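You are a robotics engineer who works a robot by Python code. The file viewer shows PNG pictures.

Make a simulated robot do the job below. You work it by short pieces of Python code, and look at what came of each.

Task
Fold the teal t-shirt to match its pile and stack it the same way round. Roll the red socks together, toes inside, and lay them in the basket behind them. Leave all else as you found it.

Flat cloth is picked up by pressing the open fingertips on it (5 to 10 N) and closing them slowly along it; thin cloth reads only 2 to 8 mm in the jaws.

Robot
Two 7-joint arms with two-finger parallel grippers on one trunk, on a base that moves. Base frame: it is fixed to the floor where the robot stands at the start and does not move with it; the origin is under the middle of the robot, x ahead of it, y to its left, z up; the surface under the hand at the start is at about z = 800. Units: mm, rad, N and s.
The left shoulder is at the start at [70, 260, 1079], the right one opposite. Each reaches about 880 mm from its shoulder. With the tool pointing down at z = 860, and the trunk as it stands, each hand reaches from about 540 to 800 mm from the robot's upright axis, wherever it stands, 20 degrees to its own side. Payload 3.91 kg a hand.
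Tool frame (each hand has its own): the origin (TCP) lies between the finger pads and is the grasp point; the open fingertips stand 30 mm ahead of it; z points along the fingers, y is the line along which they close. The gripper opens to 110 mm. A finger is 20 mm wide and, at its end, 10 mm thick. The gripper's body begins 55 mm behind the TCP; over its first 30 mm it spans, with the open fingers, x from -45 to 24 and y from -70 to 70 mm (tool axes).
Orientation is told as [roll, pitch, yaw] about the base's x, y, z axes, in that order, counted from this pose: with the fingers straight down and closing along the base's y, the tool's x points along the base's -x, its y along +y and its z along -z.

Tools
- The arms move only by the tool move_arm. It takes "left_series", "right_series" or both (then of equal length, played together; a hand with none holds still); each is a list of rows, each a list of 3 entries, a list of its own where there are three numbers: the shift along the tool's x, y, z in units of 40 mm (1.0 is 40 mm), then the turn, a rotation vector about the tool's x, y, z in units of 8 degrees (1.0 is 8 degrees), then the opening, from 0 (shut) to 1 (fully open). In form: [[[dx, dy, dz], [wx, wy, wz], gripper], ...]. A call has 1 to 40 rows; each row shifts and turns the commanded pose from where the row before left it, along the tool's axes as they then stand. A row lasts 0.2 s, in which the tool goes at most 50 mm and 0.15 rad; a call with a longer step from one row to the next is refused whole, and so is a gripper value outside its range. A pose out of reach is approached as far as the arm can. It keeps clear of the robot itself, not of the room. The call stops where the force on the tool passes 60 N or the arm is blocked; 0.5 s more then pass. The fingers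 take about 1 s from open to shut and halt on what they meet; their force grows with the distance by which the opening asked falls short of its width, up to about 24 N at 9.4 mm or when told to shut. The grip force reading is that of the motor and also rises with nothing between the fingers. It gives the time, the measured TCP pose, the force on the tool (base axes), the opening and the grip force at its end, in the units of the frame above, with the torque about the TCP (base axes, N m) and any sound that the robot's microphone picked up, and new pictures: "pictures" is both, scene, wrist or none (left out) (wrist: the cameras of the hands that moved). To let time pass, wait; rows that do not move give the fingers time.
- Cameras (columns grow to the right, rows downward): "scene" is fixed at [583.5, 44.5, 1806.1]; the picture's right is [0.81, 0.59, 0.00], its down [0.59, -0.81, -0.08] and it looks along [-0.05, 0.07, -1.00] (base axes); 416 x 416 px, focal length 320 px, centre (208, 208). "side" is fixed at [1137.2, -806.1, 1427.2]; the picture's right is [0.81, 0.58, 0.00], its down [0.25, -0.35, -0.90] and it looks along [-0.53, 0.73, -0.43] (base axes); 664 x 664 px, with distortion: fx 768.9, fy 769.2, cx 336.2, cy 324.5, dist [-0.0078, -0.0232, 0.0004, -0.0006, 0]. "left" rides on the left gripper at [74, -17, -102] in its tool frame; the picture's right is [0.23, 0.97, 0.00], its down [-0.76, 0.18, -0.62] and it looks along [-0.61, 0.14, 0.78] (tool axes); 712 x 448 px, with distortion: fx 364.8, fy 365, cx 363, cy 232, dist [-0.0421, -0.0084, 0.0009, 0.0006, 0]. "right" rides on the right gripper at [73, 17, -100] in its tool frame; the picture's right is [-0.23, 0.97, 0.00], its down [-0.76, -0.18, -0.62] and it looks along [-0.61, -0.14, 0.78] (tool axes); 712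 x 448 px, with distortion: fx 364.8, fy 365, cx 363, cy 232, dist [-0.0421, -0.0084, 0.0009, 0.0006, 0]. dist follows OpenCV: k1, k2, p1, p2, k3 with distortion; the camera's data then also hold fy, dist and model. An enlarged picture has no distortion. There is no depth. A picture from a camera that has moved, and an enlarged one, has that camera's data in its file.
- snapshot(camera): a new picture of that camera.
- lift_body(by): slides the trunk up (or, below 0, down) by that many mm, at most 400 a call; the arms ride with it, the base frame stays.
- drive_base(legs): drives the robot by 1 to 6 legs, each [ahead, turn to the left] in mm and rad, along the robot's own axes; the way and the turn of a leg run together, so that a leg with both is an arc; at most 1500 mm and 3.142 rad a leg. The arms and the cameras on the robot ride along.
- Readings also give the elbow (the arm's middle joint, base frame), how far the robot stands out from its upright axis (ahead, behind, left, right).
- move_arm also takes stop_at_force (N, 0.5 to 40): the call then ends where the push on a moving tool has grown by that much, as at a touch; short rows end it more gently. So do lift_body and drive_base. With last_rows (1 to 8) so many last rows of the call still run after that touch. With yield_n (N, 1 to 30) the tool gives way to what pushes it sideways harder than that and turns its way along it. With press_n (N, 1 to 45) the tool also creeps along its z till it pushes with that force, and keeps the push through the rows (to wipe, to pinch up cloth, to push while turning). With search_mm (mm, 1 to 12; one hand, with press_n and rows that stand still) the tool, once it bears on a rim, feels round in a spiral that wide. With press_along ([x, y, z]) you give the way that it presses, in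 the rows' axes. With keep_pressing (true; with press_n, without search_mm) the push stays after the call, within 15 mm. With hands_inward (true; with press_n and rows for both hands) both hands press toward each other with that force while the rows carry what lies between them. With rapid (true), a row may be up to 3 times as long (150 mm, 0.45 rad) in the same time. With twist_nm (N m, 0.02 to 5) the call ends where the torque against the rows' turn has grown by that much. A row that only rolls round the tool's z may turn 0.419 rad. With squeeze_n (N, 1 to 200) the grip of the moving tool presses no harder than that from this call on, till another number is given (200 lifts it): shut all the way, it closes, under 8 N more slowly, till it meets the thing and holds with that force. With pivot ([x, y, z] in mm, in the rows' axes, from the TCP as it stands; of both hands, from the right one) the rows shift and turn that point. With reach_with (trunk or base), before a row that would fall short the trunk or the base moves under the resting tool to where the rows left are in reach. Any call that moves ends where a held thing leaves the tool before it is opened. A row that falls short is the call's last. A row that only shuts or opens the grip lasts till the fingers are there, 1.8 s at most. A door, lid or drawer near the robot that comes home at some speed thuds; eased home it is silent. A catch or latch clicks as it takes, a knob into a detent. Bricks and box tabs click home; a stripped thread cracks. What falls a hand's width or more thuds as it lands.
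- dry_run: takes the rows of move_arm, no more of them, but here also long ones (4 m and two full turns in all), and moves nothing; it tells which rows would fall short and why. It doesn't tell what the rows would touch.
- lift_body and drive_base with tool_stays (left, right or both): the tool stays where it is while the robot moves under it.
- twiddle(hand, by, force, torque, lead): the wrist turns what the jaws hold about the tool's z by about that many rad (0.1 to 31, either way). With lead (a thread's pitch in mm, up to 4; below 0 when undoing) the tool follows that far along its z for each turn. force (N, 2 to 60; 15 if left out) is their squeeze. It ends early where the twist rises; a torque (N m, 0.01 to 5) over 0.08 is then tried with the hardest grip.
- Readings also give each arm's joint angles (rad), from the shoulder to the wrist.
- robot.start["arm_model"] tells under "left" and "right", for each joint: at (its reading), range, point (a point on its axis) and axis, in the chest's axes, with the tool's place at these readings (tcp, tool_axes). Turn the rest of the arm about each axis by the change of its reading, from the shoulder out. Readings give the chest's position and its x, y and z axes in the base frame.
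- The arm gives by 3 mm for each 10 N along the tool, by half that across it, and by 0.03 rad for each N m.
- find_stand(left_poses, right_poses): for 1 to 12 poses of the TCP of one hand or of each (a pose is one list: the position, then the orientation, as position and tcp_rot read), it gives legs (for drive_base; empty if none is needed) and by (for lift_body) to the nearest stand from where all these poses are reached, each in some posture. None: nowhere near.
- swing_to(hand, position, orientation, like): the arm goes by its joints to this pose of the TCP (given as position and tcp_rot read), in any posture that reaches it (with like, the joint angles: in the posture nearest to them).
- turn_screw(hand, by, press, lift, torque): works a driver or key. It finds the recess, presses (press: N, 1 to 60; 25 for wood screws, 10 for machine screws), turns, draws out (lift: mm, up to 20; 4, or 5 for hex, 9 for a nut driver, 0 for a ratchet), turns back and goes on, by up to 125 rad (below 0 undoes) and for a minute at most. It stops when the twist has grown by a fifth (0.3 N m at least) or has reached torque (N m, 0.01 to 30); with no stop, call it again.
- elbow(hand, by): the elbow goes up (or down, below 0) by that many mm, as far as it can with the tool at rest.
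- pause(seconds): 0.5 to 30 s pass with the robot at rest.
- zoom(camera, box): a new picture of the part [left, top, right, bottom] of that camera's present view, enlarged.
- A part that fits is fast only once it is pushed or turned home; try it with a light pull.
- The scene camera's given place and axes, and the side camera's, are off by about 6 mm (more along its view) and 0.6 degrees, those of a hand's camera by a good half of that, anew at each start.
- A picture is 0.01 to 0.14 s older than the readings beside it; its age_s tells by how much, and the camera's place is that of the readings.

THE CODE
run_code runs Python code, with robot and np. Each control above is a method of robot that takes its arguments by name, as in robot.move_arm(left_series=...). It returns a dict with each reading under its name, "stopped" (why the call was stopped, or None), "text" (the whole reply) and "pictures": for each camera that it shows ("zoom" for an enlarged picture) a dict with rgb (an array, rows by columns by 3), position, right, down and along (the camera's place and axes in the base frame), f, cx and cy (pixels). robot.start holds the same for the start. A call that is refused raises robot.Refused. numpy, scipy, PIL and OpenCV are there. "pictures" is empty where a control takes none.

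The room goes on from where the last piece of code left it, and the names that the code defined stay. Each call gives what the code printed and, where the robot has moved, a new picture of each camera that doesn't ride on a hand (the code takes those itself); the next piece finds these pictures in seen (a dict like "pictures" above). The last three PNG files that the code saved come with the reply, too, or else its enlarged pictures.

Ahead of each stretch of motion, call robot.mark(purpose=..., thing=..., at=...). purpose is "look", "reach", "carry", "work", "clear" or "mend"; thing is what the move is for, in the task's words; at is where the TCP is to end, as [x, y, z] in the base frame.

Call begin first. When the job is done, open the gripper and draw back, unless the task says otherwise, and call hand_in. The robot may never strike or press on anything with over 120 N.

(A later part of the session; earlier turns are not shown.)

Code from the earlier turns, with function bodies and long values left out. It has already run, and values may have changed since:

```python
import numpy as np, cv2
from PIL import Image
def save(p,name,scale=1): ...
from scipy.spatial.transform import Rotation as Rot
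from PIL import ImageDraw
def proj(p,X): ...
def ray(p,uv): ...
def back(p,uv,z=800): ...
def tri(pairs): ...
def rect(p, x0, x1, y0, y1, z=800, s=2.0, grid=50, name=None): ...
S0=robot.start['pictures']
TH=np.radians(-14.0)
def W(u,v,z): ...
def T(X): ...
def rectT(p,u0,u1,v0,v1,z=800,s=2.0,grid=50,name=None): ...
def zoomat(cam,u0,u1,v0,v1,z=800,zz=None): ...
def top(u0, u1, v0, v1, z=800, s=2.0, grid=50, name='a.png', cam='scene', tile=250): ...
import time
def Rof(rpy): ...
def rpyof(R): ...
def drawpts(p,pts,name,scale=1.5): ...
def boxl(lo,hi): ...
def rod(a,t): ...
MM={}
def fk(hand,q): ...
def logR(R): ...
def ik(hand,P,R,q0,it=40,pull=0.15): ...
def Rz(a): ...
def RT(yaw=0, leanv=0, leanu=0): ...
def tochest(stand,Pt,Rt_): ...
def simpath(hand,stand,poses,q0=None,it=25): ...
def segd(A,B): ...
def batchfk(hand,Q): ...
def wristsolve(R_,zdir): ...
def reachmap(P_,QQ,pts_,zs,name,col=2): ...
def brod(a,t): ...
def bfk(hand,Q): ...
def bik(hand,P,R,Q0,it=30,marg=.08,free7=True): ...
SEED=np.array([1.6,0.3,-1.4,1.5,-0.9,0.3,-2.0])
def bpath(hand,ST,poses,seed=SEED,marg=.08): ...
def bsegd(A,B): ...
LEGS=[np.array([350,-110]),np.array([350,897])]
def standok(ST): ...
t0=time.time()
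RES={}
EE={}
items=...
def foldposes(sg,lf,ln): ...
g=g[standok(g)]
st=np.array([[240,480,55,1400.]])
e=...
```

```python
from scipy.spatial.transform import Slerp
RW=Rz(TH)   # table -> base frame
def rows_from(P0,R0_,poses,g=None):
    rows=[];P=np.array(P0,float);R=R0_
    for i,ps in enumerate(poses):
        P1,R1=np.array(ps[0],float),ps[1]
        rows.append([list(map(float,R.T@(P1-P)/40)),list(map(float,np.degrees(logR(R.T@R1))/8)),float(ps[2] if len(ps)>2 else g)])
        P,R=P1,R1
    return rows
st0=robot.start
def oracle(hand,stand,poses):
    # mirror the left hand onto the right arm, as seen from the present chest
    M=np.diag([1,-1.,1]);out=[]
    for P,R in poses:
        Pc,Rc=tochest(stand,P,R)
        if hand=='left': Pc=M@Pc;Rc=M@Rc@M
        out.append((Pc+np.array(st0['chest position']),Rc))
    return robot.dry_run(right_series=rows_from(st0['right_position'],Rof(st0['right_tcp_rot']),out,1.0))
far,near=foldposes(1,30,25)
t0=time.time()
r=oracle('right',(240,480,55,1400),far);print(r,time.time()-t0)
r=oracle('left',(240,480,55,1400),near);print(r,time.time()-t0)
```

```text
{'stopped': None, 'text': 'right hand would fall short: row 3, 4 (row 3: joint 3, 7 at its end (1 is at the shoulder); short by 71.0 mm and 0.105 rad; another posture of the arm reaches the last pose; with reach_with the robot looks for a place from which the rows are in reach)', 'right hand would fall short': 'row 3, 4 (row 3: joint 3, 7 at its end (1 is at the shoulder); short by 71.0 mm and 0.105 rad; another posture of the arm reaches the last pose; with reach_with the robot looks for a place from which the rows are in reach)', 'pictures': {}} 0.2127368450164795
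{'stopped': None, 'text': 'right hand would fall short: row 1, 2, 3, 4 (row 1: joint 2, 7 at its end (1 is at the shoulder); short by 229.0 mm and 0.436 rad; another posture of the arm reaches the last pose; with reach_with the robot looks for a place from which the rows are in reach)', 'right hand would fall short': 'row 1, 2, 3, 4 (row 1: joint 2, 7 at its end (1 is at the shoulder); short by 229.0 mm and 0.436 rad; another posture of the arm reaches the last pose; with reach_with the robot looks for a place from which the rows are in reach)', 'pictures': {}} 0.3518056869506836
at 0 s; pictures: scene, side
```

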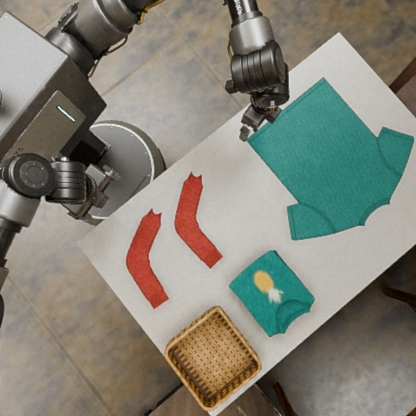

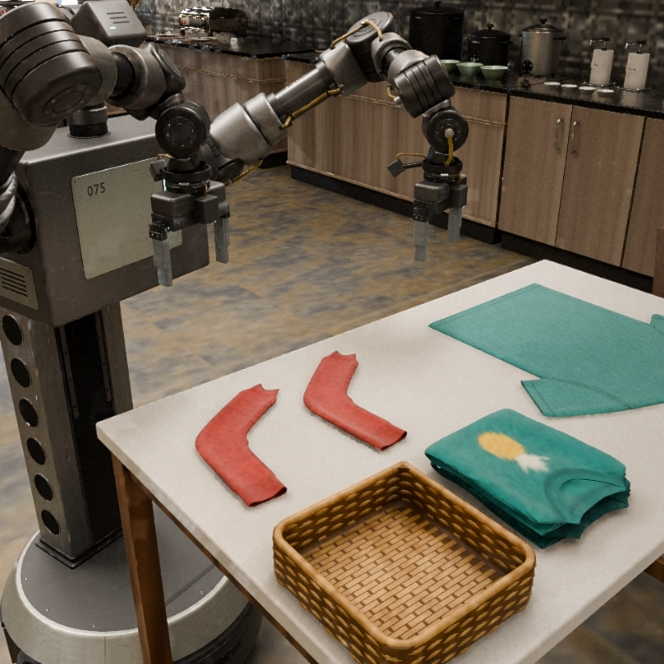

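```python
def boxd(X,lo,hi):
    return np.linalg.norm(np.maximum(np.maximum(lo-X,X-hi),0),axis=-1)
CH=(np.array([-200,-170,-180.]),np.array([145,170,92.]));COL=(np.array([-220,-80,-1200.]),np.array([-70,80,0.]))
def armpts(pts):
    return np.concatenate([np.linspace(pts[:,i],pts[:,i+1],4,axis=1) for i in (2,3,4,5,6)],1)
def clear(pts):
    A=armpts(pts);return np.minimum(boxd(A,*CH),boxd(A,*COL)).min(1)
def bik(hand,P,R,Q0,it=30,marg=.08,free7=True):
    m=MM[hand];Q=Q0.copy();lo=m['lo']+marg;hi=m['hi']-marg;sgn=1 if hand=='left' else -1
    if free7: lo=lo.copy();hi=hi.copy();lo[6]=-19;hi[6]=19
    mid=(lo+hi)/2;half=(hi-lo)/2
    for k in range(it+1):
        p,r,pts,axs=bfk(hand,Q)
        e=np.c_[(P-p)/300,Rot.from_matrix(R@r.transpose(0,2,1)).as_rotvec()]
        if k==it:break
        J=np.concatenate([np.cross(axs,p[:,None]-pts)/300,axs],2).transpose(0,2,1)
        g=-.1*((Q-mid)/half)**5
        c=clear(np.concatenate([pts,p[:,None]],1))
        Je=np.cross(axs[:,:3],pts[:,3:4]-pts[:,:3])/300
        g[:,:3]+=(Je@np.array([.5,sgn,.5]))*(np.clip((85-c)/30,0,1.5)*.15)[:,None]
        g*=(k<it-6);w=np.ones_like(Q)
        for _ in range(2):
            Jw=J*w[:,None,:];A=Jw@Jw.transpose(0,2,1)+1e-3*np.eye(6)
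            gw=g*w;y=np.linalg.solve(A,(e-np.einsum('nij,nj->ni',Jw,gw))[...,None])[...,0]
            dq=gw+np.einsum('nij,ni->nj',Jw,y)
            w[((Q+dq>hi)&(Q>hi-1e-3))|((Q+dq<lo)&(Q<lo+1e-3))]=0
        n=np.abs(dq).max(1,keepdims=True);dq*=np.minimum(1,.3/np.maximum(n,1e-9))
        Q=np.clip(Q+dq,lo,hi)
    pts=np.concatenate([pts,p[:,None]],1)
    return Q,300*(np.linalg.norm(e[:,:3],axis=1)+np.linalg.norm(e[:,3:],axis=1))+3*np.maximum(0,60-clear(pts)),pts
g=np.array(np.meshgrid([170,210,250],np.arange(300,621,40),np.arange(-10,76,5),[1200,1260,1320,1380],indexing='ij')).reshape(4,-1).T.astype(float)
g=g[standok(g)];print(len(g));t0=time.time()
for sg,lf,ln in((1,30,0),(-1,0,25)):
    far,near=foldposes(sg,lf,ln)
    a=bpath('right',g,far);b=bpath('left',g,near)
    EE[sg]=np.array([x[1] for x in a+b]).T
    e=EE[sg].max(1);print(sg,(e<3).sum())
    for i in np.argsort(np.maximum(e,1)+g[:,3]*1e-4)[:25]: print('   ',g[i],np.round(EE[sg][i]))
print(time.time()-t0)
```

```text
1656
1 71
    [ 210.  380.   60. 1200.] [0. 0. 0. 0. 0. 0. 0. 0.]
    [ 250.  460.   45. 1200.] [0. 0. 0. 0. 0. 0. 0. 0.]
    [ 250.  460.   50. 1200.] [0. 0. 0. 0. 0. 0. 0. 0.]
    [ 210.  420.   55. 1200.] [0. 0. 0. 0. 0. 0. 0. 0.]
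    [ 250.  420.   60. 1200.] [0. 0. 0. 0. 0. 0. 0. 0.]
    [ 250.  420.   55. 1200.] [0. 0. 0. 0. 0. 0. 0. 0.]
    [ 250.  460.   40. 1200.] [0. 0. 0. 0. 0. 0. 0. 0.]
    [ 210.  500.   40. 1200.] [0. 0. 0. 0. 0. 0. 0. 0.]
    [ 210.  340.   65. 1200.] [0. 0. 0. 0. 0. 0. 0. 0.]
    [ 210.  340.   70. 1200.] [0. 0. 0. 0. 0. 0. 0. 0.]
    [ 250.  300.   75. 1200.] [0. 0. 0. 0. 0. 0. 0. 0.]
    [ 250.  300.   70. 1200.] [0. 0. 0. 0. 0. 0. 0. 0.]
    [ 170.  500.   40. 1200.] [0. 0. 0. 0. 0. 0. 0. 0.]
    [ 250.  340.   70. 1200.] [0. 0. 0. 0. 0. 0. 0. 0.]
    [ 250.  340.   65. 1200.] [0. 0. 0. 0. 0. 0. 0. 0.]
    [ 250.  340.   75. 1200.] [0. 0. 0. 0. 0. 0. 0. 0.]
    [ 250.  380.   55. 1200.] [0. 0. 0. 0. 0. 0. 0. 0.]
    [ 250.  420.   50. 1200.] [0. 0. 0. 0. 0. 0. 0. 0.]
    [ 210.  460.   50. 1200.] [0. 0. 0. 0. 0. 0. 0. 0.]
    [ 210.  380.   65. 1200.] [0. 0. 0. 0. 0. 0. 0. 0.]
    [ 250.  500.   35. 1200.] [0. 0. 0. 0. 0. 1. 0. 0.]
    [ 210.  420.   50. 1200.] [0. 0. 0. 0. 0. 0. 0. 0.]
    [ 250.  380.   60. 1200.] [0. 0. 0. 0. 0. 0. 0. 0.]
    [ 170.  420.   55. 1200.] [0. 0. 0. 0. 0. 0. 0. 0.]
    [ 250.  380.   65. 1200.] [0. 0. 0. 0. 0. 0. 0. 0.]
-1 51
    [ 170.  340.   40. 1200.] [0. 0. 0. 1. 0. 0. 0. 0.]
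    [ 170.  340.   45. 1200.] [0. 0. 0. 0. 1. 0. 0. 0.]
    [ 210.  300.   55. 1200.] [0. 0. 0. 0. 0. 0. 0. 0.]
    [ 250.  340.   45. 1200.] [0. 0. 0. 0. 0. 0. 0. 0.]
    [ 250.  340.   40. 1200.] [0. 0. 0. 0. 0. 0. 0. 0.]
    [ 170.  380.   35. 1200.] [0. 0. 0. 0. 0. 0. 0. 0.]
    [ 210.  300.   45. 1200.] [0. 0. 0. 0. 0. 0. 0. 0.]
    [ 210.  300.   50. 1200.] [0. 0. 0. 0. 0. 0. 0. 0.]
    [ 250.  300.   55. 1200.] [0. 0. 0. 0. 0. 0. 0. 0.]
    [ 210.  340.   40. 1200.] [0. 0. 0. 0. 0. 0. 0. 0.]
    [ 170.  300.   50. 1200.] [0. 0. 0. 0. 0. 0. 0. 0.]
    [ 210.  340.   45. 1200.] [0. 0. 0. 0. 0. 0. 0. 0.]
    [ 250.  300.   45. 1200.] [0. 0. 0. 0. 0. 0. 0. 0.]
    [ 250.  300.   50. 1200.] [0. 0. 0. 0. 0. 0. 0. 0.]
    [ 250.  340.   40. 1260.] [0. 0. 0. 0. 0. 0. 0. 0.]
    [ 210.  300.   55. 1260.] [0. 0. 0. 0. 0. 0. 0. 0.]
    [ 210.  300.   50. 1260.] [0. 0. 0. 0. 0. 0. 0. 0.]
    [ 250.  300.   55. 1260.] [0. 0. 0. 0. 0. 0. 0. 0.]
    [ 250.  300.   50. 1260.] [0. 0. 0. 0. 0. 0. 0. 0.]
    [ 250.  300.   60. 1260.] [0. 0. 0. 0. 0. 0. 0. 0.]
    [ 210.  340.   40. 1260.] [0. 0. 0. 0. 0. 0. 0. 0.]
    [ 210.  340.   45. 1260.] [0. 0. 0. 0. 0. 0. 0. 0.]
    [ 170.  300.   50. 1260.] [0. 0. 0. 0. 0. 0. 0. 0.]
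    [ 210.  380.   35. 1260.] [0. 0. 0. 0. 0. 0. 0. 0.]
    [ 250.  300.   45. 1260.] [0. 0. 0. 0. 0. 0. 0. 0.]
7.270799875259399
at 0 s; pictures: none, as the robot has not moved
```

```python
g=np.array(np.meshgrid([200,230],np.arange(340,441,20),np.arange(25,73,4),[1150,1190,1230,1270],indexing='ij')).reshape(4,-1).T.astype(float)
print(len(g));t0=time.time()
for sg,lf,ln in((1,35,12),(-1,15,30)):
    far,near=foldposes(sg,lf,ln)
    a=bpath('right',g,far,marg=.1);b=bpath('left',g,near,marg=.1)
    EE[sg]=np.array([x[1] for x in a+b]).T
for u in (200,230):
  for zc in (1150,1190,1230,1270):
    for v in np.arange(340,441,20):
        s=np.where((g[:,0]==u)&(g[:,1]==v)&(g[:,3]==zc))[0];txt=f'{u} {v} {zc}'
        for sg in(1,-1):
            i=s[np.argmin(EE[sg][s].max(1))];txt+=f' | h {g[i,2]:.0f} e {EE[sg][i].max():.0f} at {EE[sg][i].argmax()}'
        print(txt)
```

```text
576
200 340 1150 | h 61 e 24 at 0 | h 49 e 23 at 4
200 360 1150 | h 57 e 25 at 0 | h 41 e 27 at 3
200 380 1150 | h 53 e 26 at 0 | h 37 e 32 at 3
200 400 1150 | h 53 e 26 at 7 | h 37 e 35 at 4
200 420 1150 | h 49 e 28 at 7 | h 33 e 40 at 4
200 440 1150 | h 41 e 20 at 0 | h 29 e 45 at 4
200 340 1190 | h 65 e 36 at 7 | h 49 e 36 at 3
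200 360 1190 | h 61 e 32 at 7 | h 41 e 31 at 3
200 380 1190 | h 57 e 30 at 7 | h 41 e 29 at 4
200 400 1190 | h 53 e 30 at 7 | h 37 e 33 at 4
200 420 1190 | h 49 e 32 at 7 | h 33 e 38 at 4
200 440 1190 | h 41 e 27 at 0 | h 29 e 42 at 4
200 340 1230 | h 69 e 55 at 7 | h 49 e 25 at 3
200 360 1230 | h 65 e 50 at 7 | h 45 e 27 at 3
200 380 1230 | h 61 e 48 at 7 | h 41 e 24 at 4
200 400 1230 | h 57 e 47 at 7 | h 37 e 28 at 4
200 420 1230 | h 53 e 48 at 7 | h 33 e 33 at 3
200 440 1230 | h 41 e 36 at 0 | h 29 e 43 at 3
200 340 1270 | h 69 e 51 at 7 | h 53 e 26 at 4
200 360 1270 | h 65 e 47 at 7 | h 49 e 27 at 4
200 380 1270 | h 61 e 44 at 7 | h 41 e 29 at 3
200 400 1270 | h 57 e 44 at 7 | h 37 e 32 at 3
200 420 1270 | h 53 e 45 at 7 | h 37 e 36 at 4
200 440 1270 | h 41 e 48 at 0 | h 33 e 40 at 4
230 340 1150 | h 61 e 2 at 0 | h 49 e 21 at 4
230 360 1150 | h 57 e 3 at 0 | h 41 e 15 at 3
230 380 1150 | h 53 e 3 at 0 | h 37 e 25 at 3
230 400 1150 | h 49 e 6 at 7 | h 33 e 40 at 3
230 420 1150 | h 45 e 12 at 7 | h 29 e 45 at 3
230 440 1150 | h 41 e 18 at 7 | h 29 e 55 at 4
230 340 1190 | h 65 e 21 at 7 | h 45 e 15 at 3
230 360 1190 | h 61 e 20 at 7 | h 41 e 19 at 3
230 380 1190 | h 57 e 21 at 7 | h 37 e 29 at 3
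230 400 1190 | h 53 e 25 at 7 | h 37 e 38 at 4
230 420 1190 | h 45 e 17 at 7 | h 33 e 45 at 4
230 440 1190 | h 41 e 23 at 7 | h 33 e 63 at 4
230 340 1230 | h 65 e 21 at 7 | h 49 e 14 at 4
230 360 1230 | h 61 e 20 at 7 | h 45 e 20 at 4
230 380 1230 | h 57 e 22 at 7 | h 41 e 26 at 4
230 400 1230 | h 53 e 25 at 7 | h 37 e 32 at 4
230 420 1230 | h 45 e 20 at 0 | h 33 e 39 at 4
230 440 1230 | h 41 e 25 at 0 | h 29 e 45 at 4
230 340 1270 | h 69 e 35 at 7 | h 53 e 19 at 4
230 360 1270 | h 65 e 33 at 7 | h 45 e 14 at 3
230 380 1270 | h 61 e 34 at 7 | h 41 e 16 at 4
230 400 1270 | h 57 e 36 at 7 | h 37 e 23 at 3
230 420 1270 | h 45 e 32 at 0 | h 33 e 35 at 3
230 440 1270 | h 45 e 33 at 7 | h 29 e 42 at 3
at 0 s; pictures: none, as the robot has not moved
```

```python
from scipy.interpolate import PchipInterpolator, CubicSpline
ST=dict(robot.start)
def upd(r,show=True):
    for k,v in r.items():
        if k not in('pictures',): ST[k]=v
    if show: rep(r)
    return r
def pose(h): return T(ST[h+'_position']),RW.T@Rof(ST[h+'_tcp_rot'])
def stand():
    x,y,hd=ST['robot x, y, heading'];p=T([x,y,0]);return (p[0],p[1],np.degrees(hd-TH),ST['chest position'][2])
def rep(r):
    print('t',r.get('clock'),'stopped',r.get('stopped'),'stand',np.round(stand(),1))
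    for h in('left','right'):
        P,R=pose(h);print(' ',h,np.round(P,1),'z',np.round(R[:,2],2),'x',np.round(R[:,0],2),'open',ST[h+'_opening'],'grip',ST[h+'_grip_force'],'F',np.round(T(ST[h+'_wrist_force']),1),'q',np.round(ST[h+'_joint angles'],2))
    known=('left_','right_','clock','trunk','robot x','stands','chest','stopped','text','pictures')
    for k,v in r.items():
        if not k.startswith(known): print('  *',k,v)
def mark(purpose,thing,Pt): robot.mark(purpose=purpose,thing=thing,at=[round(float(x),1) for x in W(*Pt)])
def spose(P,R): return [float(x) for x in W(*P)],[float(x) for x in rpyof(RW@R)]
mark('reach','teal t-shirt',(428,780,900))
upd(robot.lift_body(by=85))
u,v,hd,_=stand();b=np.degrees(np.arctan2(360-v,240-u));d=np.hypot(360-v,240-u)
r=upd(robot.drive_base(legs=[[0,float(np.radians(b-hd))],[float(d),0]]))
print(r['text'])
```

```text
t 1.6 stopped None stand [   1.4   -1.5   13.9 1163.3]
  left [ 409.   484.6 1063.2] z [ 0. -0. -1.] x [-0.97 -0.24  0.  ] open 109.9 grip 0.2 F [0.5 0.1 0. ] q [-0.79  2.44  0.83  1.76 -1.28  0.52  2.49]
  right [ 314.6   40.8 1104.5] z [-0. -0. -1.] x [-0.97 -0.24  0.  ] open 109.9 grip 0.0 F [ 0.2  0.1 -0.1] q [ 2.26  0.13 -1.5   2.25 -1.21  0.62 -2.46]
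t 6.6 stopped None stand [ 239.6  361.4   56.6 1163.3]
  left [ 211.8  996.4 1064.1] z [ 0. -0. -1.] x [-0.55 -0.84  0.  ] open 109.9 grip 0.2 F [ 0.1  0.3 -0.1] q [-0.78  2.44  0.83  1.76 -1.28  0.52  2.49]
  right [ 442.6  606.1 1104.7] z [ 0. -0. -1.] x [-0.55 -0.84  0.  ] open 109.9 grip 0.1 F [ 0.1  0.2 -0.2] q [ 2.26  0.13 -1.5   2.25 -1.21  0.62 -2.46]
clock: 6.6
left_position: [446.6, 915.6, 1064.1]
left_tcp_rot: [-0.002, 0.0, 0.744]
left_wrist_force: [0.2, 0.3, -0.1]
left_ft_torque: [-0.03, 0.03, 0.0]
left_opening: 109.9
left_grip_force: 0.2
left_joint angles: [-0.785, 2.438, 0.827, 1.765, -1.285, 0.525, 2.487]
left_elbow: [209.0, 856.0, 1363.0]
right_position: [576.1, 481.0, 1104.7]
right_tcp_rot: [-0.002, 0.002, 0.745]
right_wrist_force: [0.2, 0.2, -0.2]
right_ft_torque: [-0.01, 0.02, 0.01]
right_opening: 109.9
right_grip_force: 0.1
right_joint angles: [2.262, 0.131, -1.499, 2.246, -1.211, 0.62, -2.457]
right_elbow: [774.0, 334.0, 1407.0]
trunk travel left (down, up): [-673.0, 267.0]
robot x, y, heading: [319.9, 292.7, 0.744]
stands out: [570.0, 280.0, 570.0, 350.0]
chest position: [320.2, 295.3, 1163.3]
chest axes: [[0.7355, 0.6775, -0.001], [-0.6775, 0.7355, -0.0002], [0.0006, 0.0008, 1.0]]
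at 7 s; pictures: scene, side
```

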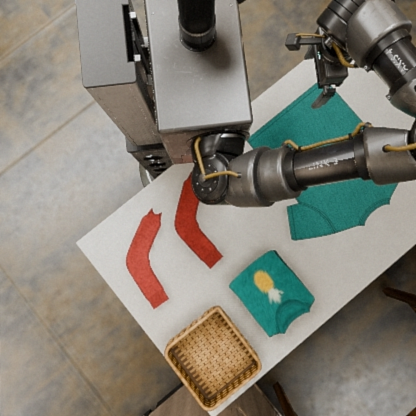

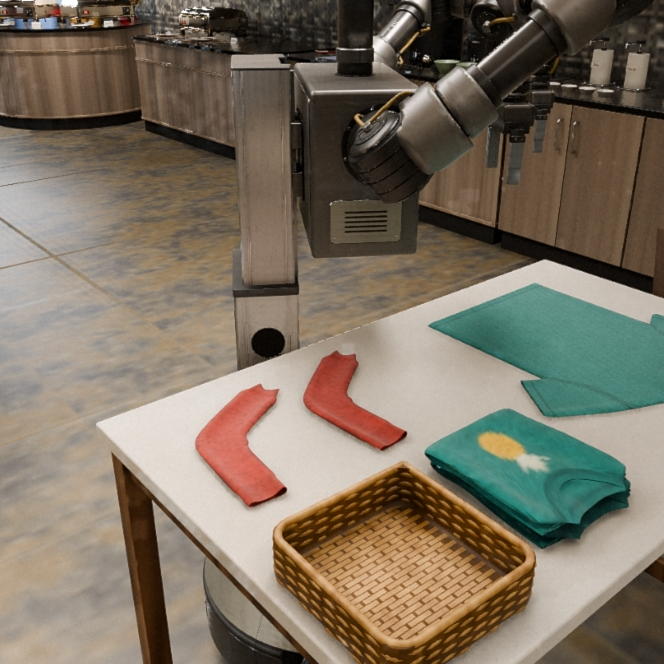

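```python
def spline(way,n,ts=None,ease=True):
    # way: list of (P,R,g) incl. the start; gives n poses
    Ps=np.array([w[0] for w in way],float);Rs=Rot.from_matrix(np.array([w[1] for w in way]));gs=np.array([w[2] for w in way],float)
    if ts is None:
        d=np.maximum(np.linalg.norm(np.diff(Ps,axis=0),axis=1),300*(Rs[:-1].inv()*Rs[1:]).magnitude())+1e-3
        ts=np.r_[0,np.cumsum(d)]
    ts=np.array(ts,float)/ts[-1];t=np.arange(1,n+1)/n
    if ease:
        a=.2;vel=np.minimum(1,np.minimum((np.arange(n)+.7)/n/a,(n-np.arange(n)-.3)/n/a));t=np.cumsum(vel)/vel.sum()
    t=np.clip(t,0,1)
    P=PchipInterpolator(ts,Ps)(t);R=Slerp(ts,Rs)(t).as_matrix();G=np.interp(t,ts,gs)
    return list(zip(P,R,G))
def cur(h,g=None):
    P,R=pose(h);return (P,R,GR[h] if g is None else g)
GR={'left':1.0,'right':1.0}
def rowsT(h,poses): 
    P,R=pose(h);return rows_from(P,R,poses)
def stepmax(rows): 
    a=np.array([r[0] for r in rows]);b=np.array([r[1] for r in rows]);return round(np.linalg.norm(a,axis=1).max()*40,1),round(np.radians(np.linalg.norm(b,axis=1).max()*8),3)
def dry(**kw):
    r=robot.dry_run(**{h+'_series':rowsT(h,p) for h,p in kw.items()});print('dry:',r['text']);return r
def go(left=None,right=None,show=True,**kw):
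    a={}
    for h,p in(('left',left),('right',right)):
        if p is not None: a[h+'_series']=rowsT(h,p)
    r=robot.move_arm(**a,**kw)
    for h,p in(('left',left),('right',right)):
        if p is not None: GR[h]=float(p[-1][2])
    return upd(r,show)
def auton(ways,vmax=42,wmax=.135,nmin=3,tss=None):
    for n in range(nmin,41):
        out=[spline(w,n,None if tss is None else tss[i]) for i,w in enumerate(ways)];ok=True
        for w,o in zip(ways,out):
            s=stepmax(rows_from(w[0][0],w[0][1],o))
            if s[0]>vmax or s[1]>wmax: ok=False
        if ok: return out
    raise ValueError('too long')
def Ry(yaw=180,leanv=0,leanu=0): return RT(yaw,leanv,leanu)
app=[cur('right'),((640,790,1000),Ry(125),.6),((742,857,885),Ry(180),.33)]
pa=auton([app])[0];print(len(pa))
fold=[((742,857,832),Ry(),.3),((742,843,832),Ry(),0),((742,810,895),Ry(180,-8),0),((742,724,925),Ry(180,-20),0),((742,640,890),Ry(180,-30),0),((742,600,845),Ry(180,-35),0),((742,555,855),Ry(180,-35),.3)]
dry(right=pa+fold)
st=np.array([stand()])
near=[((428,778,885),Ry()),((428,778,832),Ry()),((428,765,832),Ry()),((428,724,872),Ry(180,-6)),((428,675,852),Ry(180,-12)),((428,635,855),Ry(180,-12))]
for Q,e,pts in bpath('left',st,near,seed=np.array([1.9,.3,-1.6,1.6,-1.2,.2,-.5])): print(np.round(Q[0],2),np.round(e),np.round(pts[0,3]),np.round(clear(pts)))
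```

```text
20
dry: right hand would fall short: row 5, 6, 7, 8, 9, 10, 11, 12, 13, 14, 15, 16, 17, 18, 19, 20, 21, 22, 23, 24, 25, 26, 27 (row 5: joint 3, 7 at its end (1 is at the shoulder); short by 12.0 mm and 0.052 rad; another posture of the arm reaches the last pose; with reach_with the robot looks for a place from which the rows are in reach)
[ 1.83  0.15 -1.99  1.92 -1.13  0.11 -0.81] [0.] [439. 287.  84.] [112.]
[ 1.7   0.13 -2.02  1.86 -1.12  0.01 -0.86] [0.] [447. 283.  37.] [111.]
[ 1.7   0.12 -2.01  1.89 -1.13 -0.01 -0.82] [0.] [447. 277.  35.] [110.]
[ 1.83 -0.02 -2.    2.04 -1.16 -0.01 -0.55] [0.] [439. 226.  84.] [95.]
[ 1.81 -0.22 -2.02  2.09 -1.22 -0.1  -0.31] [0.] [426. 152.  73.] [73.]
[ 1.82 -0.31 -1.98  2.11 -1.24 -0.08 -0.18] [0.] [414. 117.  73.] [63.]
at 7 s; pictures: scene, side
```

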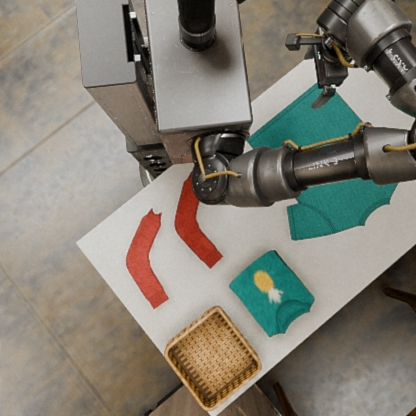

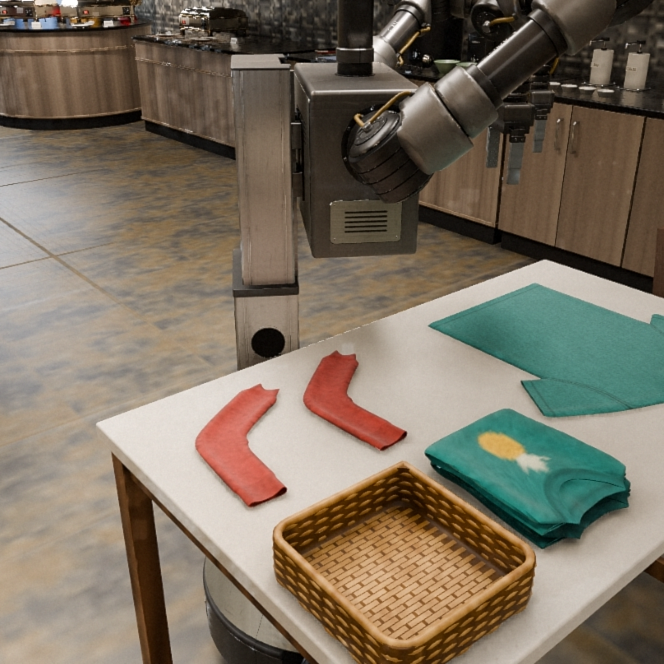

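```python
fold=[((742,857,890),Ry()),((742,857,832),Ry()),((742,843,832),Ry()),((742,810,895),Ry(180,-8)),((742,724,925),Ry(180,-20)),((742,640,890),Ry(180,-30)),((742,600,845),Ry(180,-35)),((742,555,855),Ry(180,-35))]
for Q,e,pts in bpath('right',st,fold,seed=np.array([1.9,.3,-1.6,1.2,-1.2,.2,0.])): print(np.round(Q[0],2),np.round(e),np.round(pts[0,3]),np.round(clear(pts)))
dry(right=[cur('right'),((540,700,1050),Ry(0),.6),((640,790,1000),Ry(-90),.6),((742,857,890),Ry(-179),.33)]+[(p,r,0) for p,r in fold])
```

```text
[ 1.7  -0.09 -2.37  0.61 -1.15  0.72  0.22] [0.] [ 445. -205.   25.] [88.]
[ 1.58 -0.12 -2.42  0.53 -1.06  0.72  0.25] [0.] [ 444. -196.  -18.] [86.]
[ 1.59 -0.03 -2.22  0.63 -1.16  0.53  0.19] [0.] [ 447. -223.  -11.] [95.]
[ 1.72  0.28 -1.94  1.21 -1.18  0.2   0.38] [0.] [ 439. -339.   44.] [127.]
[ 1.76  0.66 -1.83  1.82 -1.1  -0.08  0.57] [0.] [ 384. -468.   51.] [160.]
[ 1.59  0.97 -1.77  2.16 -0.96 -0.37  0.49] [0.] [ 310. -554.   -1.] [184.]
[ 1.33  1.12 -1.69  2.22 -0.75 -0.51  0.25] [0.] [ 256. -588.  -48.] [193.]
[ 1.27  1.25 -1.61  2.33 -0.77 -0.5   0.22] [0.] [ 210. -610.  -45.] [198.]
dry: every row is in reach
at 7 s; pictures: scene, side
```

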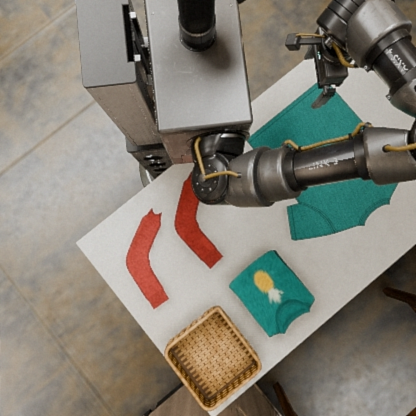

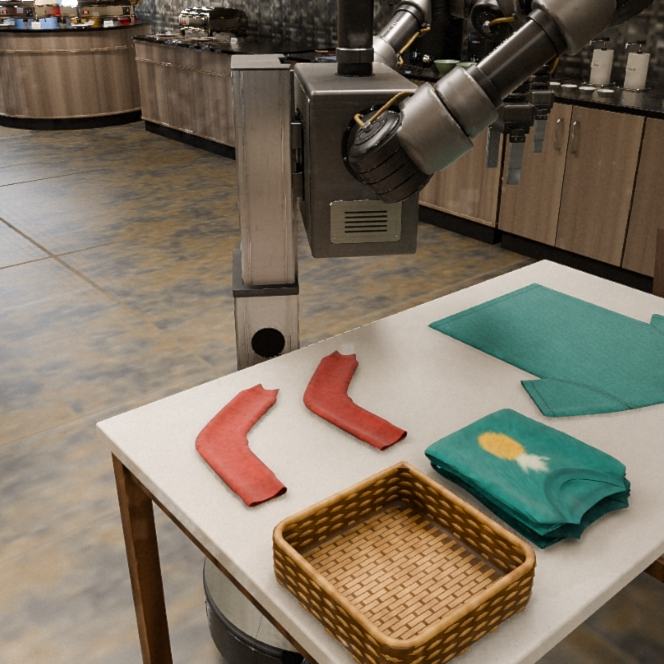

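```python
def snap(cam): return robot.snapshot(camera=cam)['pictures'][cam]
a=snap('left');b=snap('right');save(np.vstack([a['rgb'],b['rgb']]),'a.png',1.3)
save(robot.zoom(camera='side',box=[520,180,664,340])['pictures']['zoom'],'b.png')
```

```text
at 7 s; pictures: a.png, b.png
```

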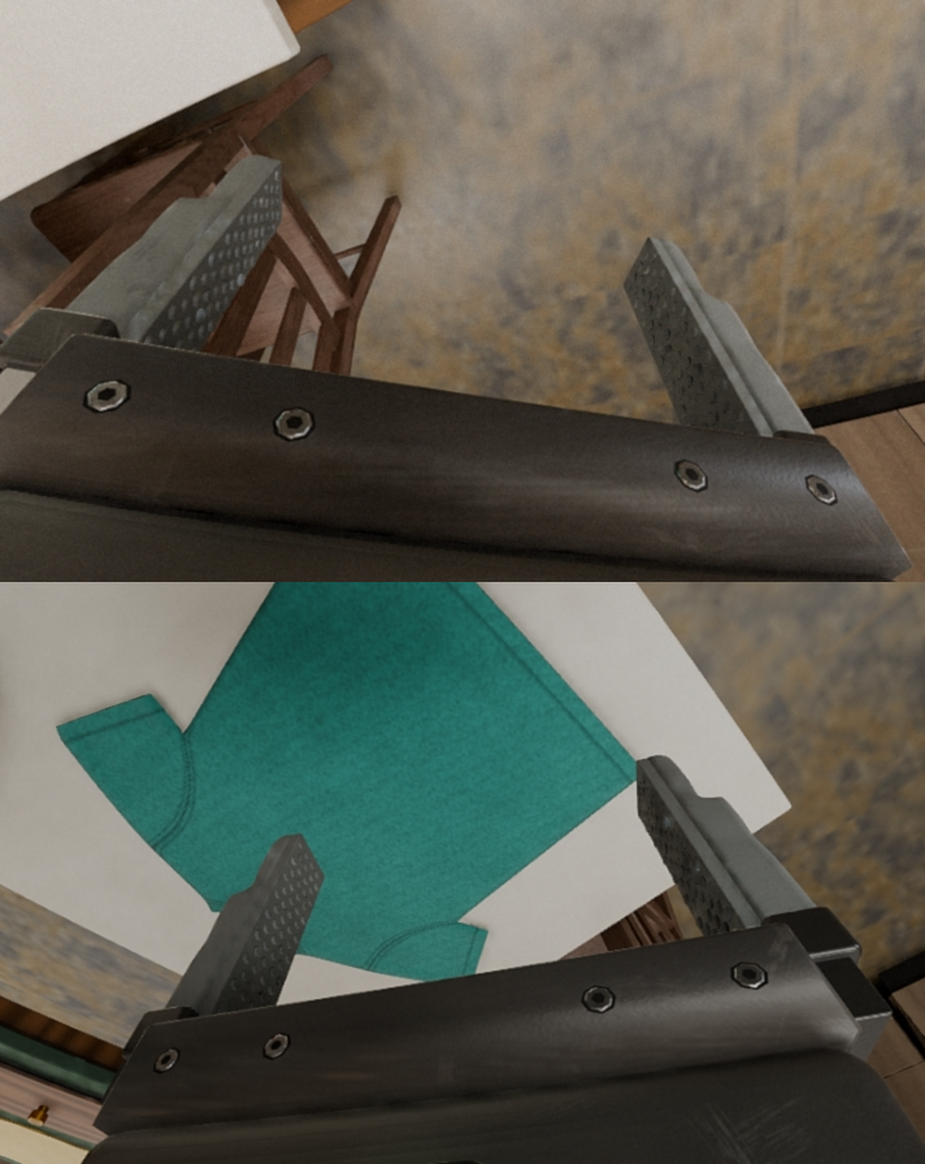

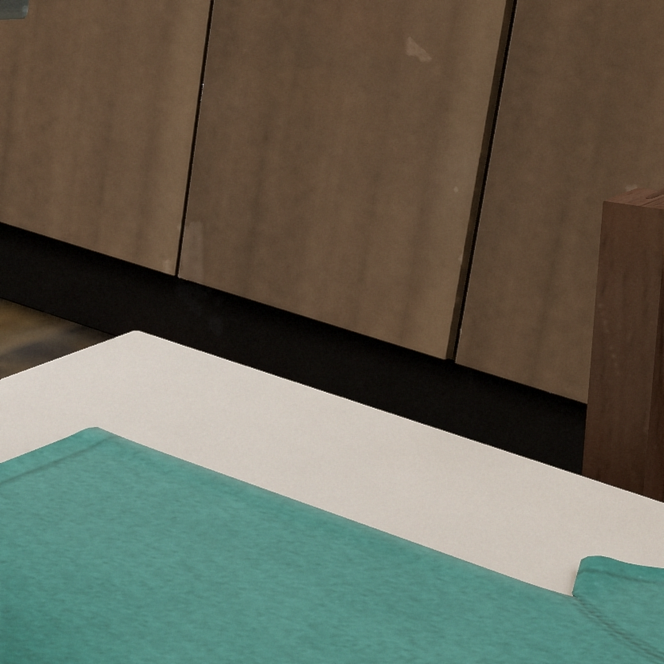

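```python
sd=S0['side'];d=ray(sd,(655,225));L=[]
for vv in (950,1000,1050,1100,1150):
    t=(vv-T(sd['position'])[1])/T(d)[1];X=sd['position']+t*d;print(np.round(T(X)),np.round(proj(S0['scene'],X)),np.round(proj(a,X)*1.3),np.round(proj(S0['left'],X)*1.3))
    L.append([X,X-[0,0,500]])
drawpts(a,L,'a.png',1.3);drawpts(S0['scene'],L,'b.png',2)
drawpts(S0['left'],L,'c.png',1.3)
```

```text
[582. 950. 945.] [423.  66.] [-95. 284.] [864. 607.]
[ 557. 1000.  929.] [426.  52.] [  5. 314.] [909. 583.]
[ 532. 1050.  912.] [429.  38.] [ 98. 339.] [949. 561.]
[ 508. 1100.  896.] [432.  25.] [178. 360.] [985. 539.]
[ 483. 1150.  879.] [434.  13.] [247. 377.] [1015.  519.]
at 7 s; pictures: a.png, b.png, c.png
```

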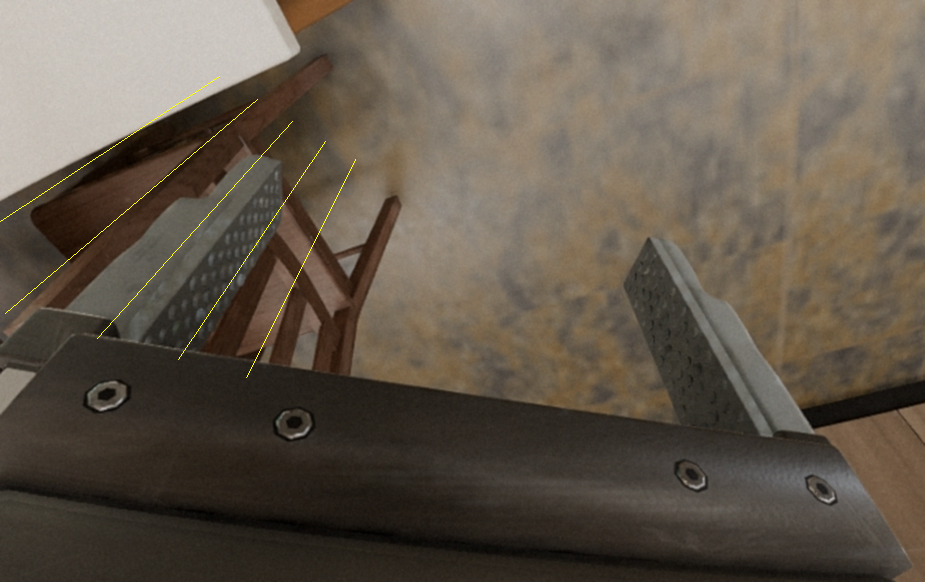

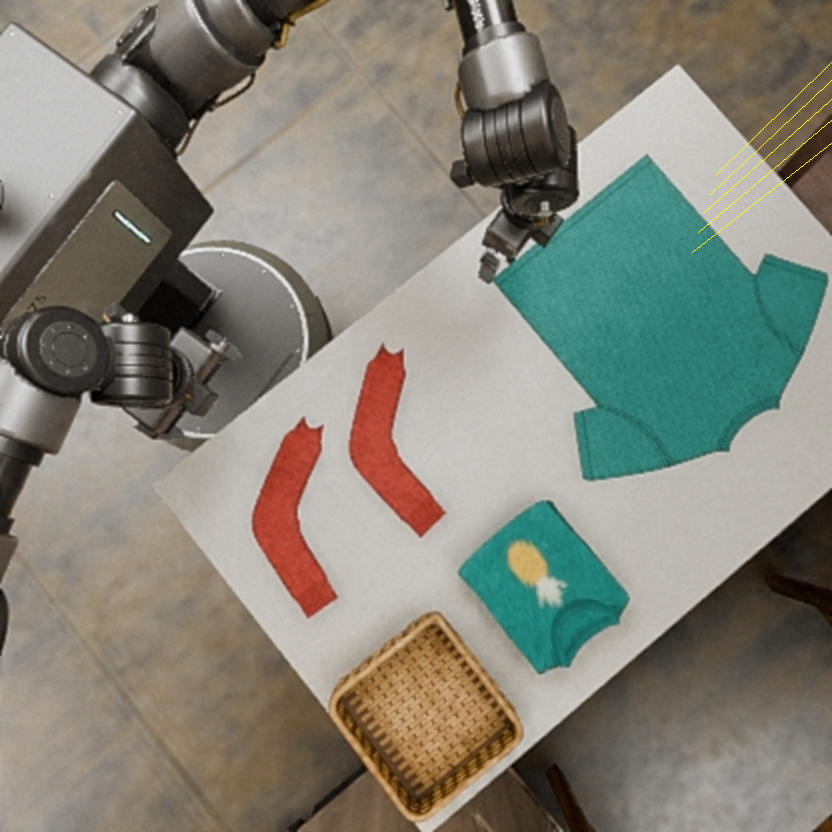

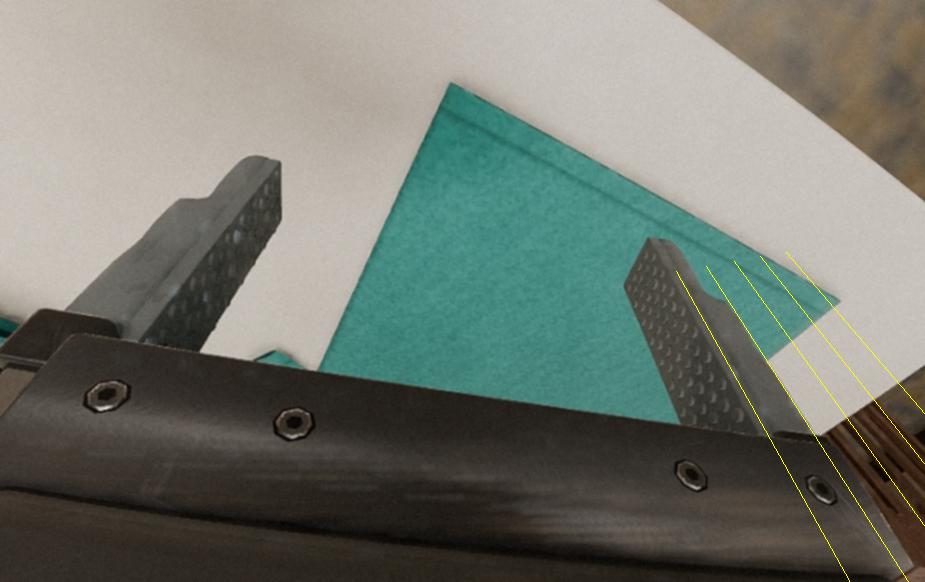

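```python
PR=(715,835,1000);PL=(415,785,1015)
qR=bpath('right',st,[(PR,Ry())],seed=np.array([1.9,.1,-2.1,1.0,-1.2,.5,0.2]))[0];qL=bpath('left',st,[(PL,Ry())],seed=np.array([2.0,.2,-1.9,1.9,-1.15,.3,-.8]))[0]
print(np.round(qR[0],2),qR[1],np.round(qL[0],2),qL[1])
mark('reach','teal t-shirt',PR)
p,o=spose(PR,Ry());upd(robot.swing_to(hand='right',position=p,orientation=o,like=[float(x) for x in qR[0][0]]))
mark('reach','teal t-shirt',PL)
p,o=spose(PL,Ry());upd(robot.swing_to(hand='left',position=p,orientation=o,like=[float(x) for x in qL[0][0]]))
a=snap('left');b=snap('right');save(np.vstack([a['rgb'],b['rgb']]),'a.png',1.3)
```

```text
[[ 1.96  0.01 -2.25  0.95 -1.24  0.7   0.35]] [3.98544141e-11] [[ 2.14  0.21 -1.95  1.99 -1.12  0.41 -0.79]] [3.80409721e-13]
t 10.1 stopped None stand [ 239.5  361.3   56.7 1162.6]
  left [ 211.5  995.6 1064.8] z [ 0.  0. -1.] x [-0.55 -0.84 -0.  ] open 109.9 grip 0.2 F [ 0.1 -0.2  0. ] q [-0.78  2.44  0.83  1.76 -1.29  0.53  2.49]
  right [ 715.5  835.1 1000.3] z [-0. -0. -1.] x [ 1. -0. -0.] open 109.9 grip 0.0 F [0.2 0.1 0.1] q [ 1.95  0.01 -2.23  0.95 -1.26  0.69  0.33]
t 16.1 stopped None stand [ 239.5  361.3   56.7 1163.7]
  left [ 415.3  785.1 1015.1] z [ 0. -0. -1.] x [ 1. -0.  0.] open 109.9 grip 0.2 F [0.1 0.2 0. ] q [ 2.13  0.21 -1.92  1.99 -1.14  0.41 -0.79]
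  right [714.9 835.2 999.9] z [-0. -0. -1.] x [ 1.  0. -0.] open 109.9 grip 0.0 F [ 0.2 -0.   0. ] q [ 1.95  0.02 -2.22  0.95 -1.26  0.68  0.33]
at 16 s; pictures: scene, side, a.png
```

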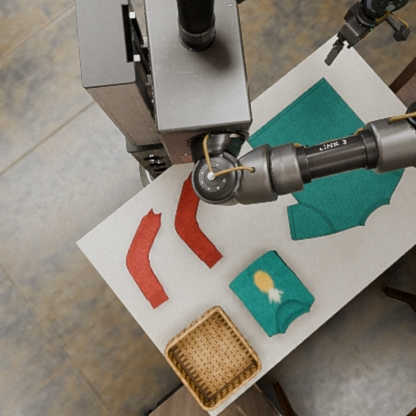

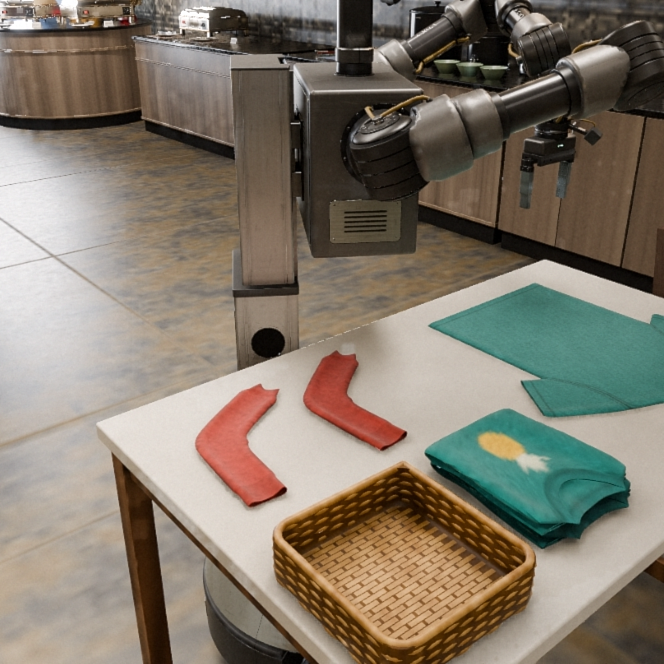

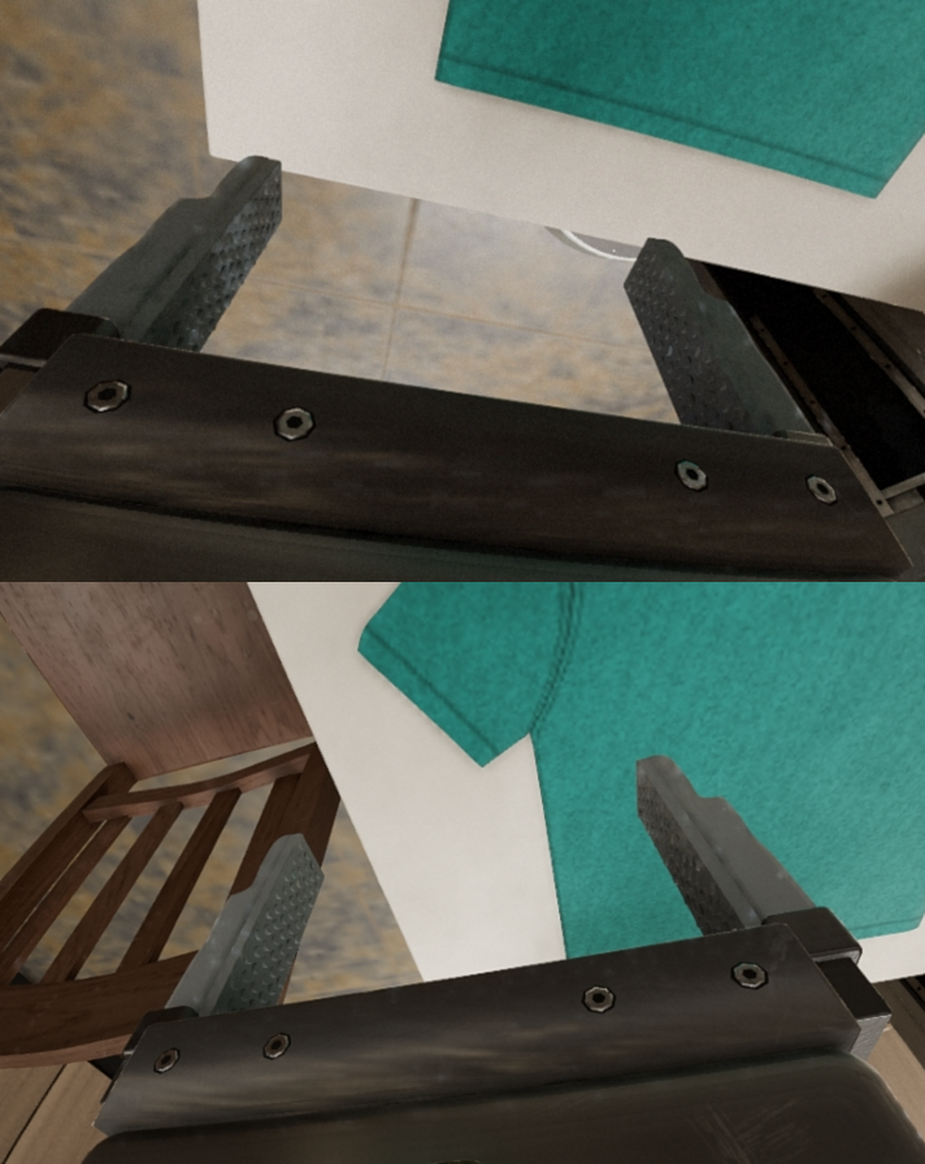

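```python
print('hem L',T(back(a,np.array([435,79])/1.3,802)),'hem R',T(back(a,np.array([877,198])/1.3,802)))
for nm,uv in(('tip',(358,650)),('low',(482,767)),('pit',(531,733)),('hemR',(920,925))): print(nm,T(back(b,(np.array(uv)-[0,582.4])/1.3,802)))
print('table corner',T(back(a,np.array([211,155])/1.3,800)))
# where the fingertips should show
for nm,p,h in(('a',a,'left'),('b',b,'right')):
    P,R=pose(h);print(h,[np.round(proj(p,RW@(P+R@[sx*10,sy*55,30]))*1.3+[0,582.4*(h=='right')]) for sy in(-1,1) for sx in(1,-1)])
near=[((428,778,885),Ry()),((428,778,832),Ry()),((428,765,832),Ry()),((428,724,872),Ry(180,-6)),((428,675,852),Ry(180,-12)),((428,635,855),Ry(180,-12))]
fold=[((742,857,890),Ry()),((742,857,832),Ry()),((742,843,832),Ry()),((742,724,925),Ry(180,-20)),((742,600,845),Ry(180,-35)),((742,555,855),Ry(180,-35))]
dry(left=[(p,r,0) for p,r in near],right=[(p,r,0) for p,r in fold])
near2=near[:3]+[((428,724,872),Ry(180,-12)),((428,675,852),Ry(180,-25)),((428,645,855),Ry(180,-20))]
dry(left=[(p,r,0) for p,r in near2],right=[(p,r,0) for p,r in fold])
```

```text
hem L [412.94460392 807.22158471 802.        ] hem R [411.2525919  472.04637467 802.        ]
tip [740.32006828 896.28070687 802.        ]
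low [651.92039725 841.64977688 802.        ]
pit [667.82734114 805.9102046  802.        ]
hemR [416.24633831 483.61831714 802.        ]
table corner [330.34612041 950.18846196 800.        ]
left [array([294., 166.]), array([294., 225.]), array([645., 240.]), array([619., 289.])]
right [array([294., 819.]), array([320., 868.]), array([649., 743.]), array([650., 803.])]
dry: every row is in reach
dry: every row is in reach
at 16 s; pictures: scene, side
```

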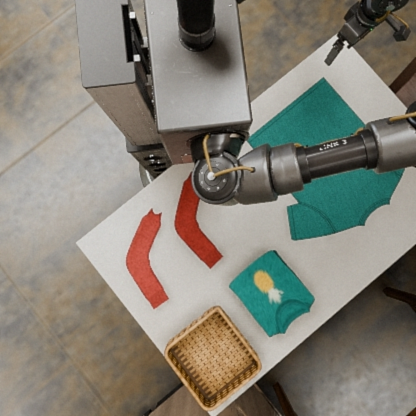

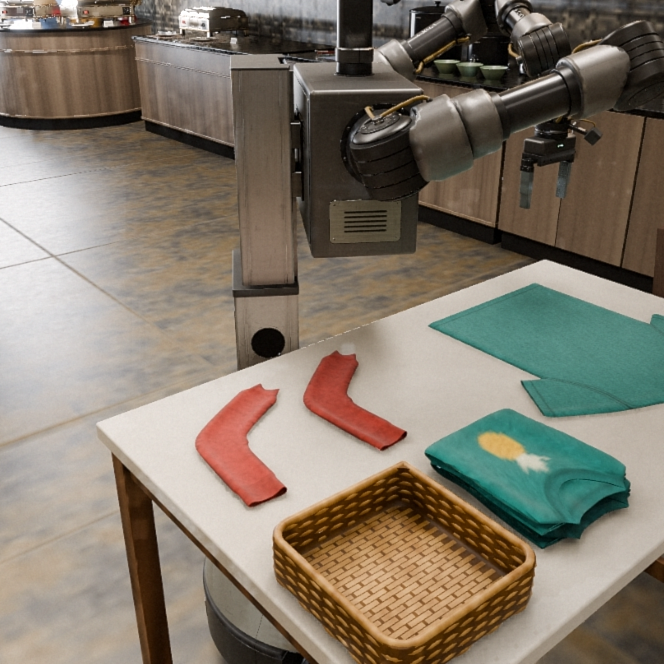

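```python
def crops(lst,name,half=14,sc=9,cols=5):
    ims=[]
    for p,uv in lst:
        u0,v0=int(round(uv[0]))-half,int(round(uv[1]))-half
        im=Image.fromarray(p['rgb']).crop((u0,v0,u0+2*half,v0+2*half)).resize((2*half*sc,2*half*sc),Image.BICUBIC);dr=ImageDraw.Draw(im)
        x,y=(uv[0]-u0)*sc,(uv[1]-v0)*sc;dr.line([x-6,y,x+6,y],fill=(255,0,0));dr.line([x,y-6,x,y+6],fill=(255,0,0));dr.text((2,2),f'{len(ims)} {uv[0]:.1f},{uv[1]:.1f}',fill=(255,255,0))
        ims.append(np.array(im))
    while len(ims)%cols: ims.append(np.zeros_like(ims[0]))
    save(np.vstack([np.hstack(ims[i:i+cols]) for i in range(0,len(ims),cols)]),name)
f=lambda x,y,o=0:np.array([x,y-582.4*o])/1.3
sn=snap('side')
lst=[(a,f(280,161)),(a,f(282,219)),(a,f(651,239)),(a,f(624,286)),(a,f(435,79)),(a,f(877,198)),
(b,f(302,835,1)),(b,f(324,874,1)),(b,f(637,760,1)),(b,f(637,806,1)),(b,f(358,650,1)),(b,f(482,767,1)),(b,f(531,733,1)),
(S0['left'],f(451,83)),(S0['left'],f(840,300)),(sn,(429,325)),(sn,(535,283.5)),(sn,(520.5,381)),(sn,(544,416.5)),(sn,(649.5,323)),
(S0['right'],f(551,773,1)),(S0['right'],f(566,807,1)),(S0['right'],f(779,765,1)),(S0['right'],f(788,796,1)),(S0['right'],f(345,990,1))]
crops(lst,'a.png')
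```

```text
at 16 s; pictures: a.png
```

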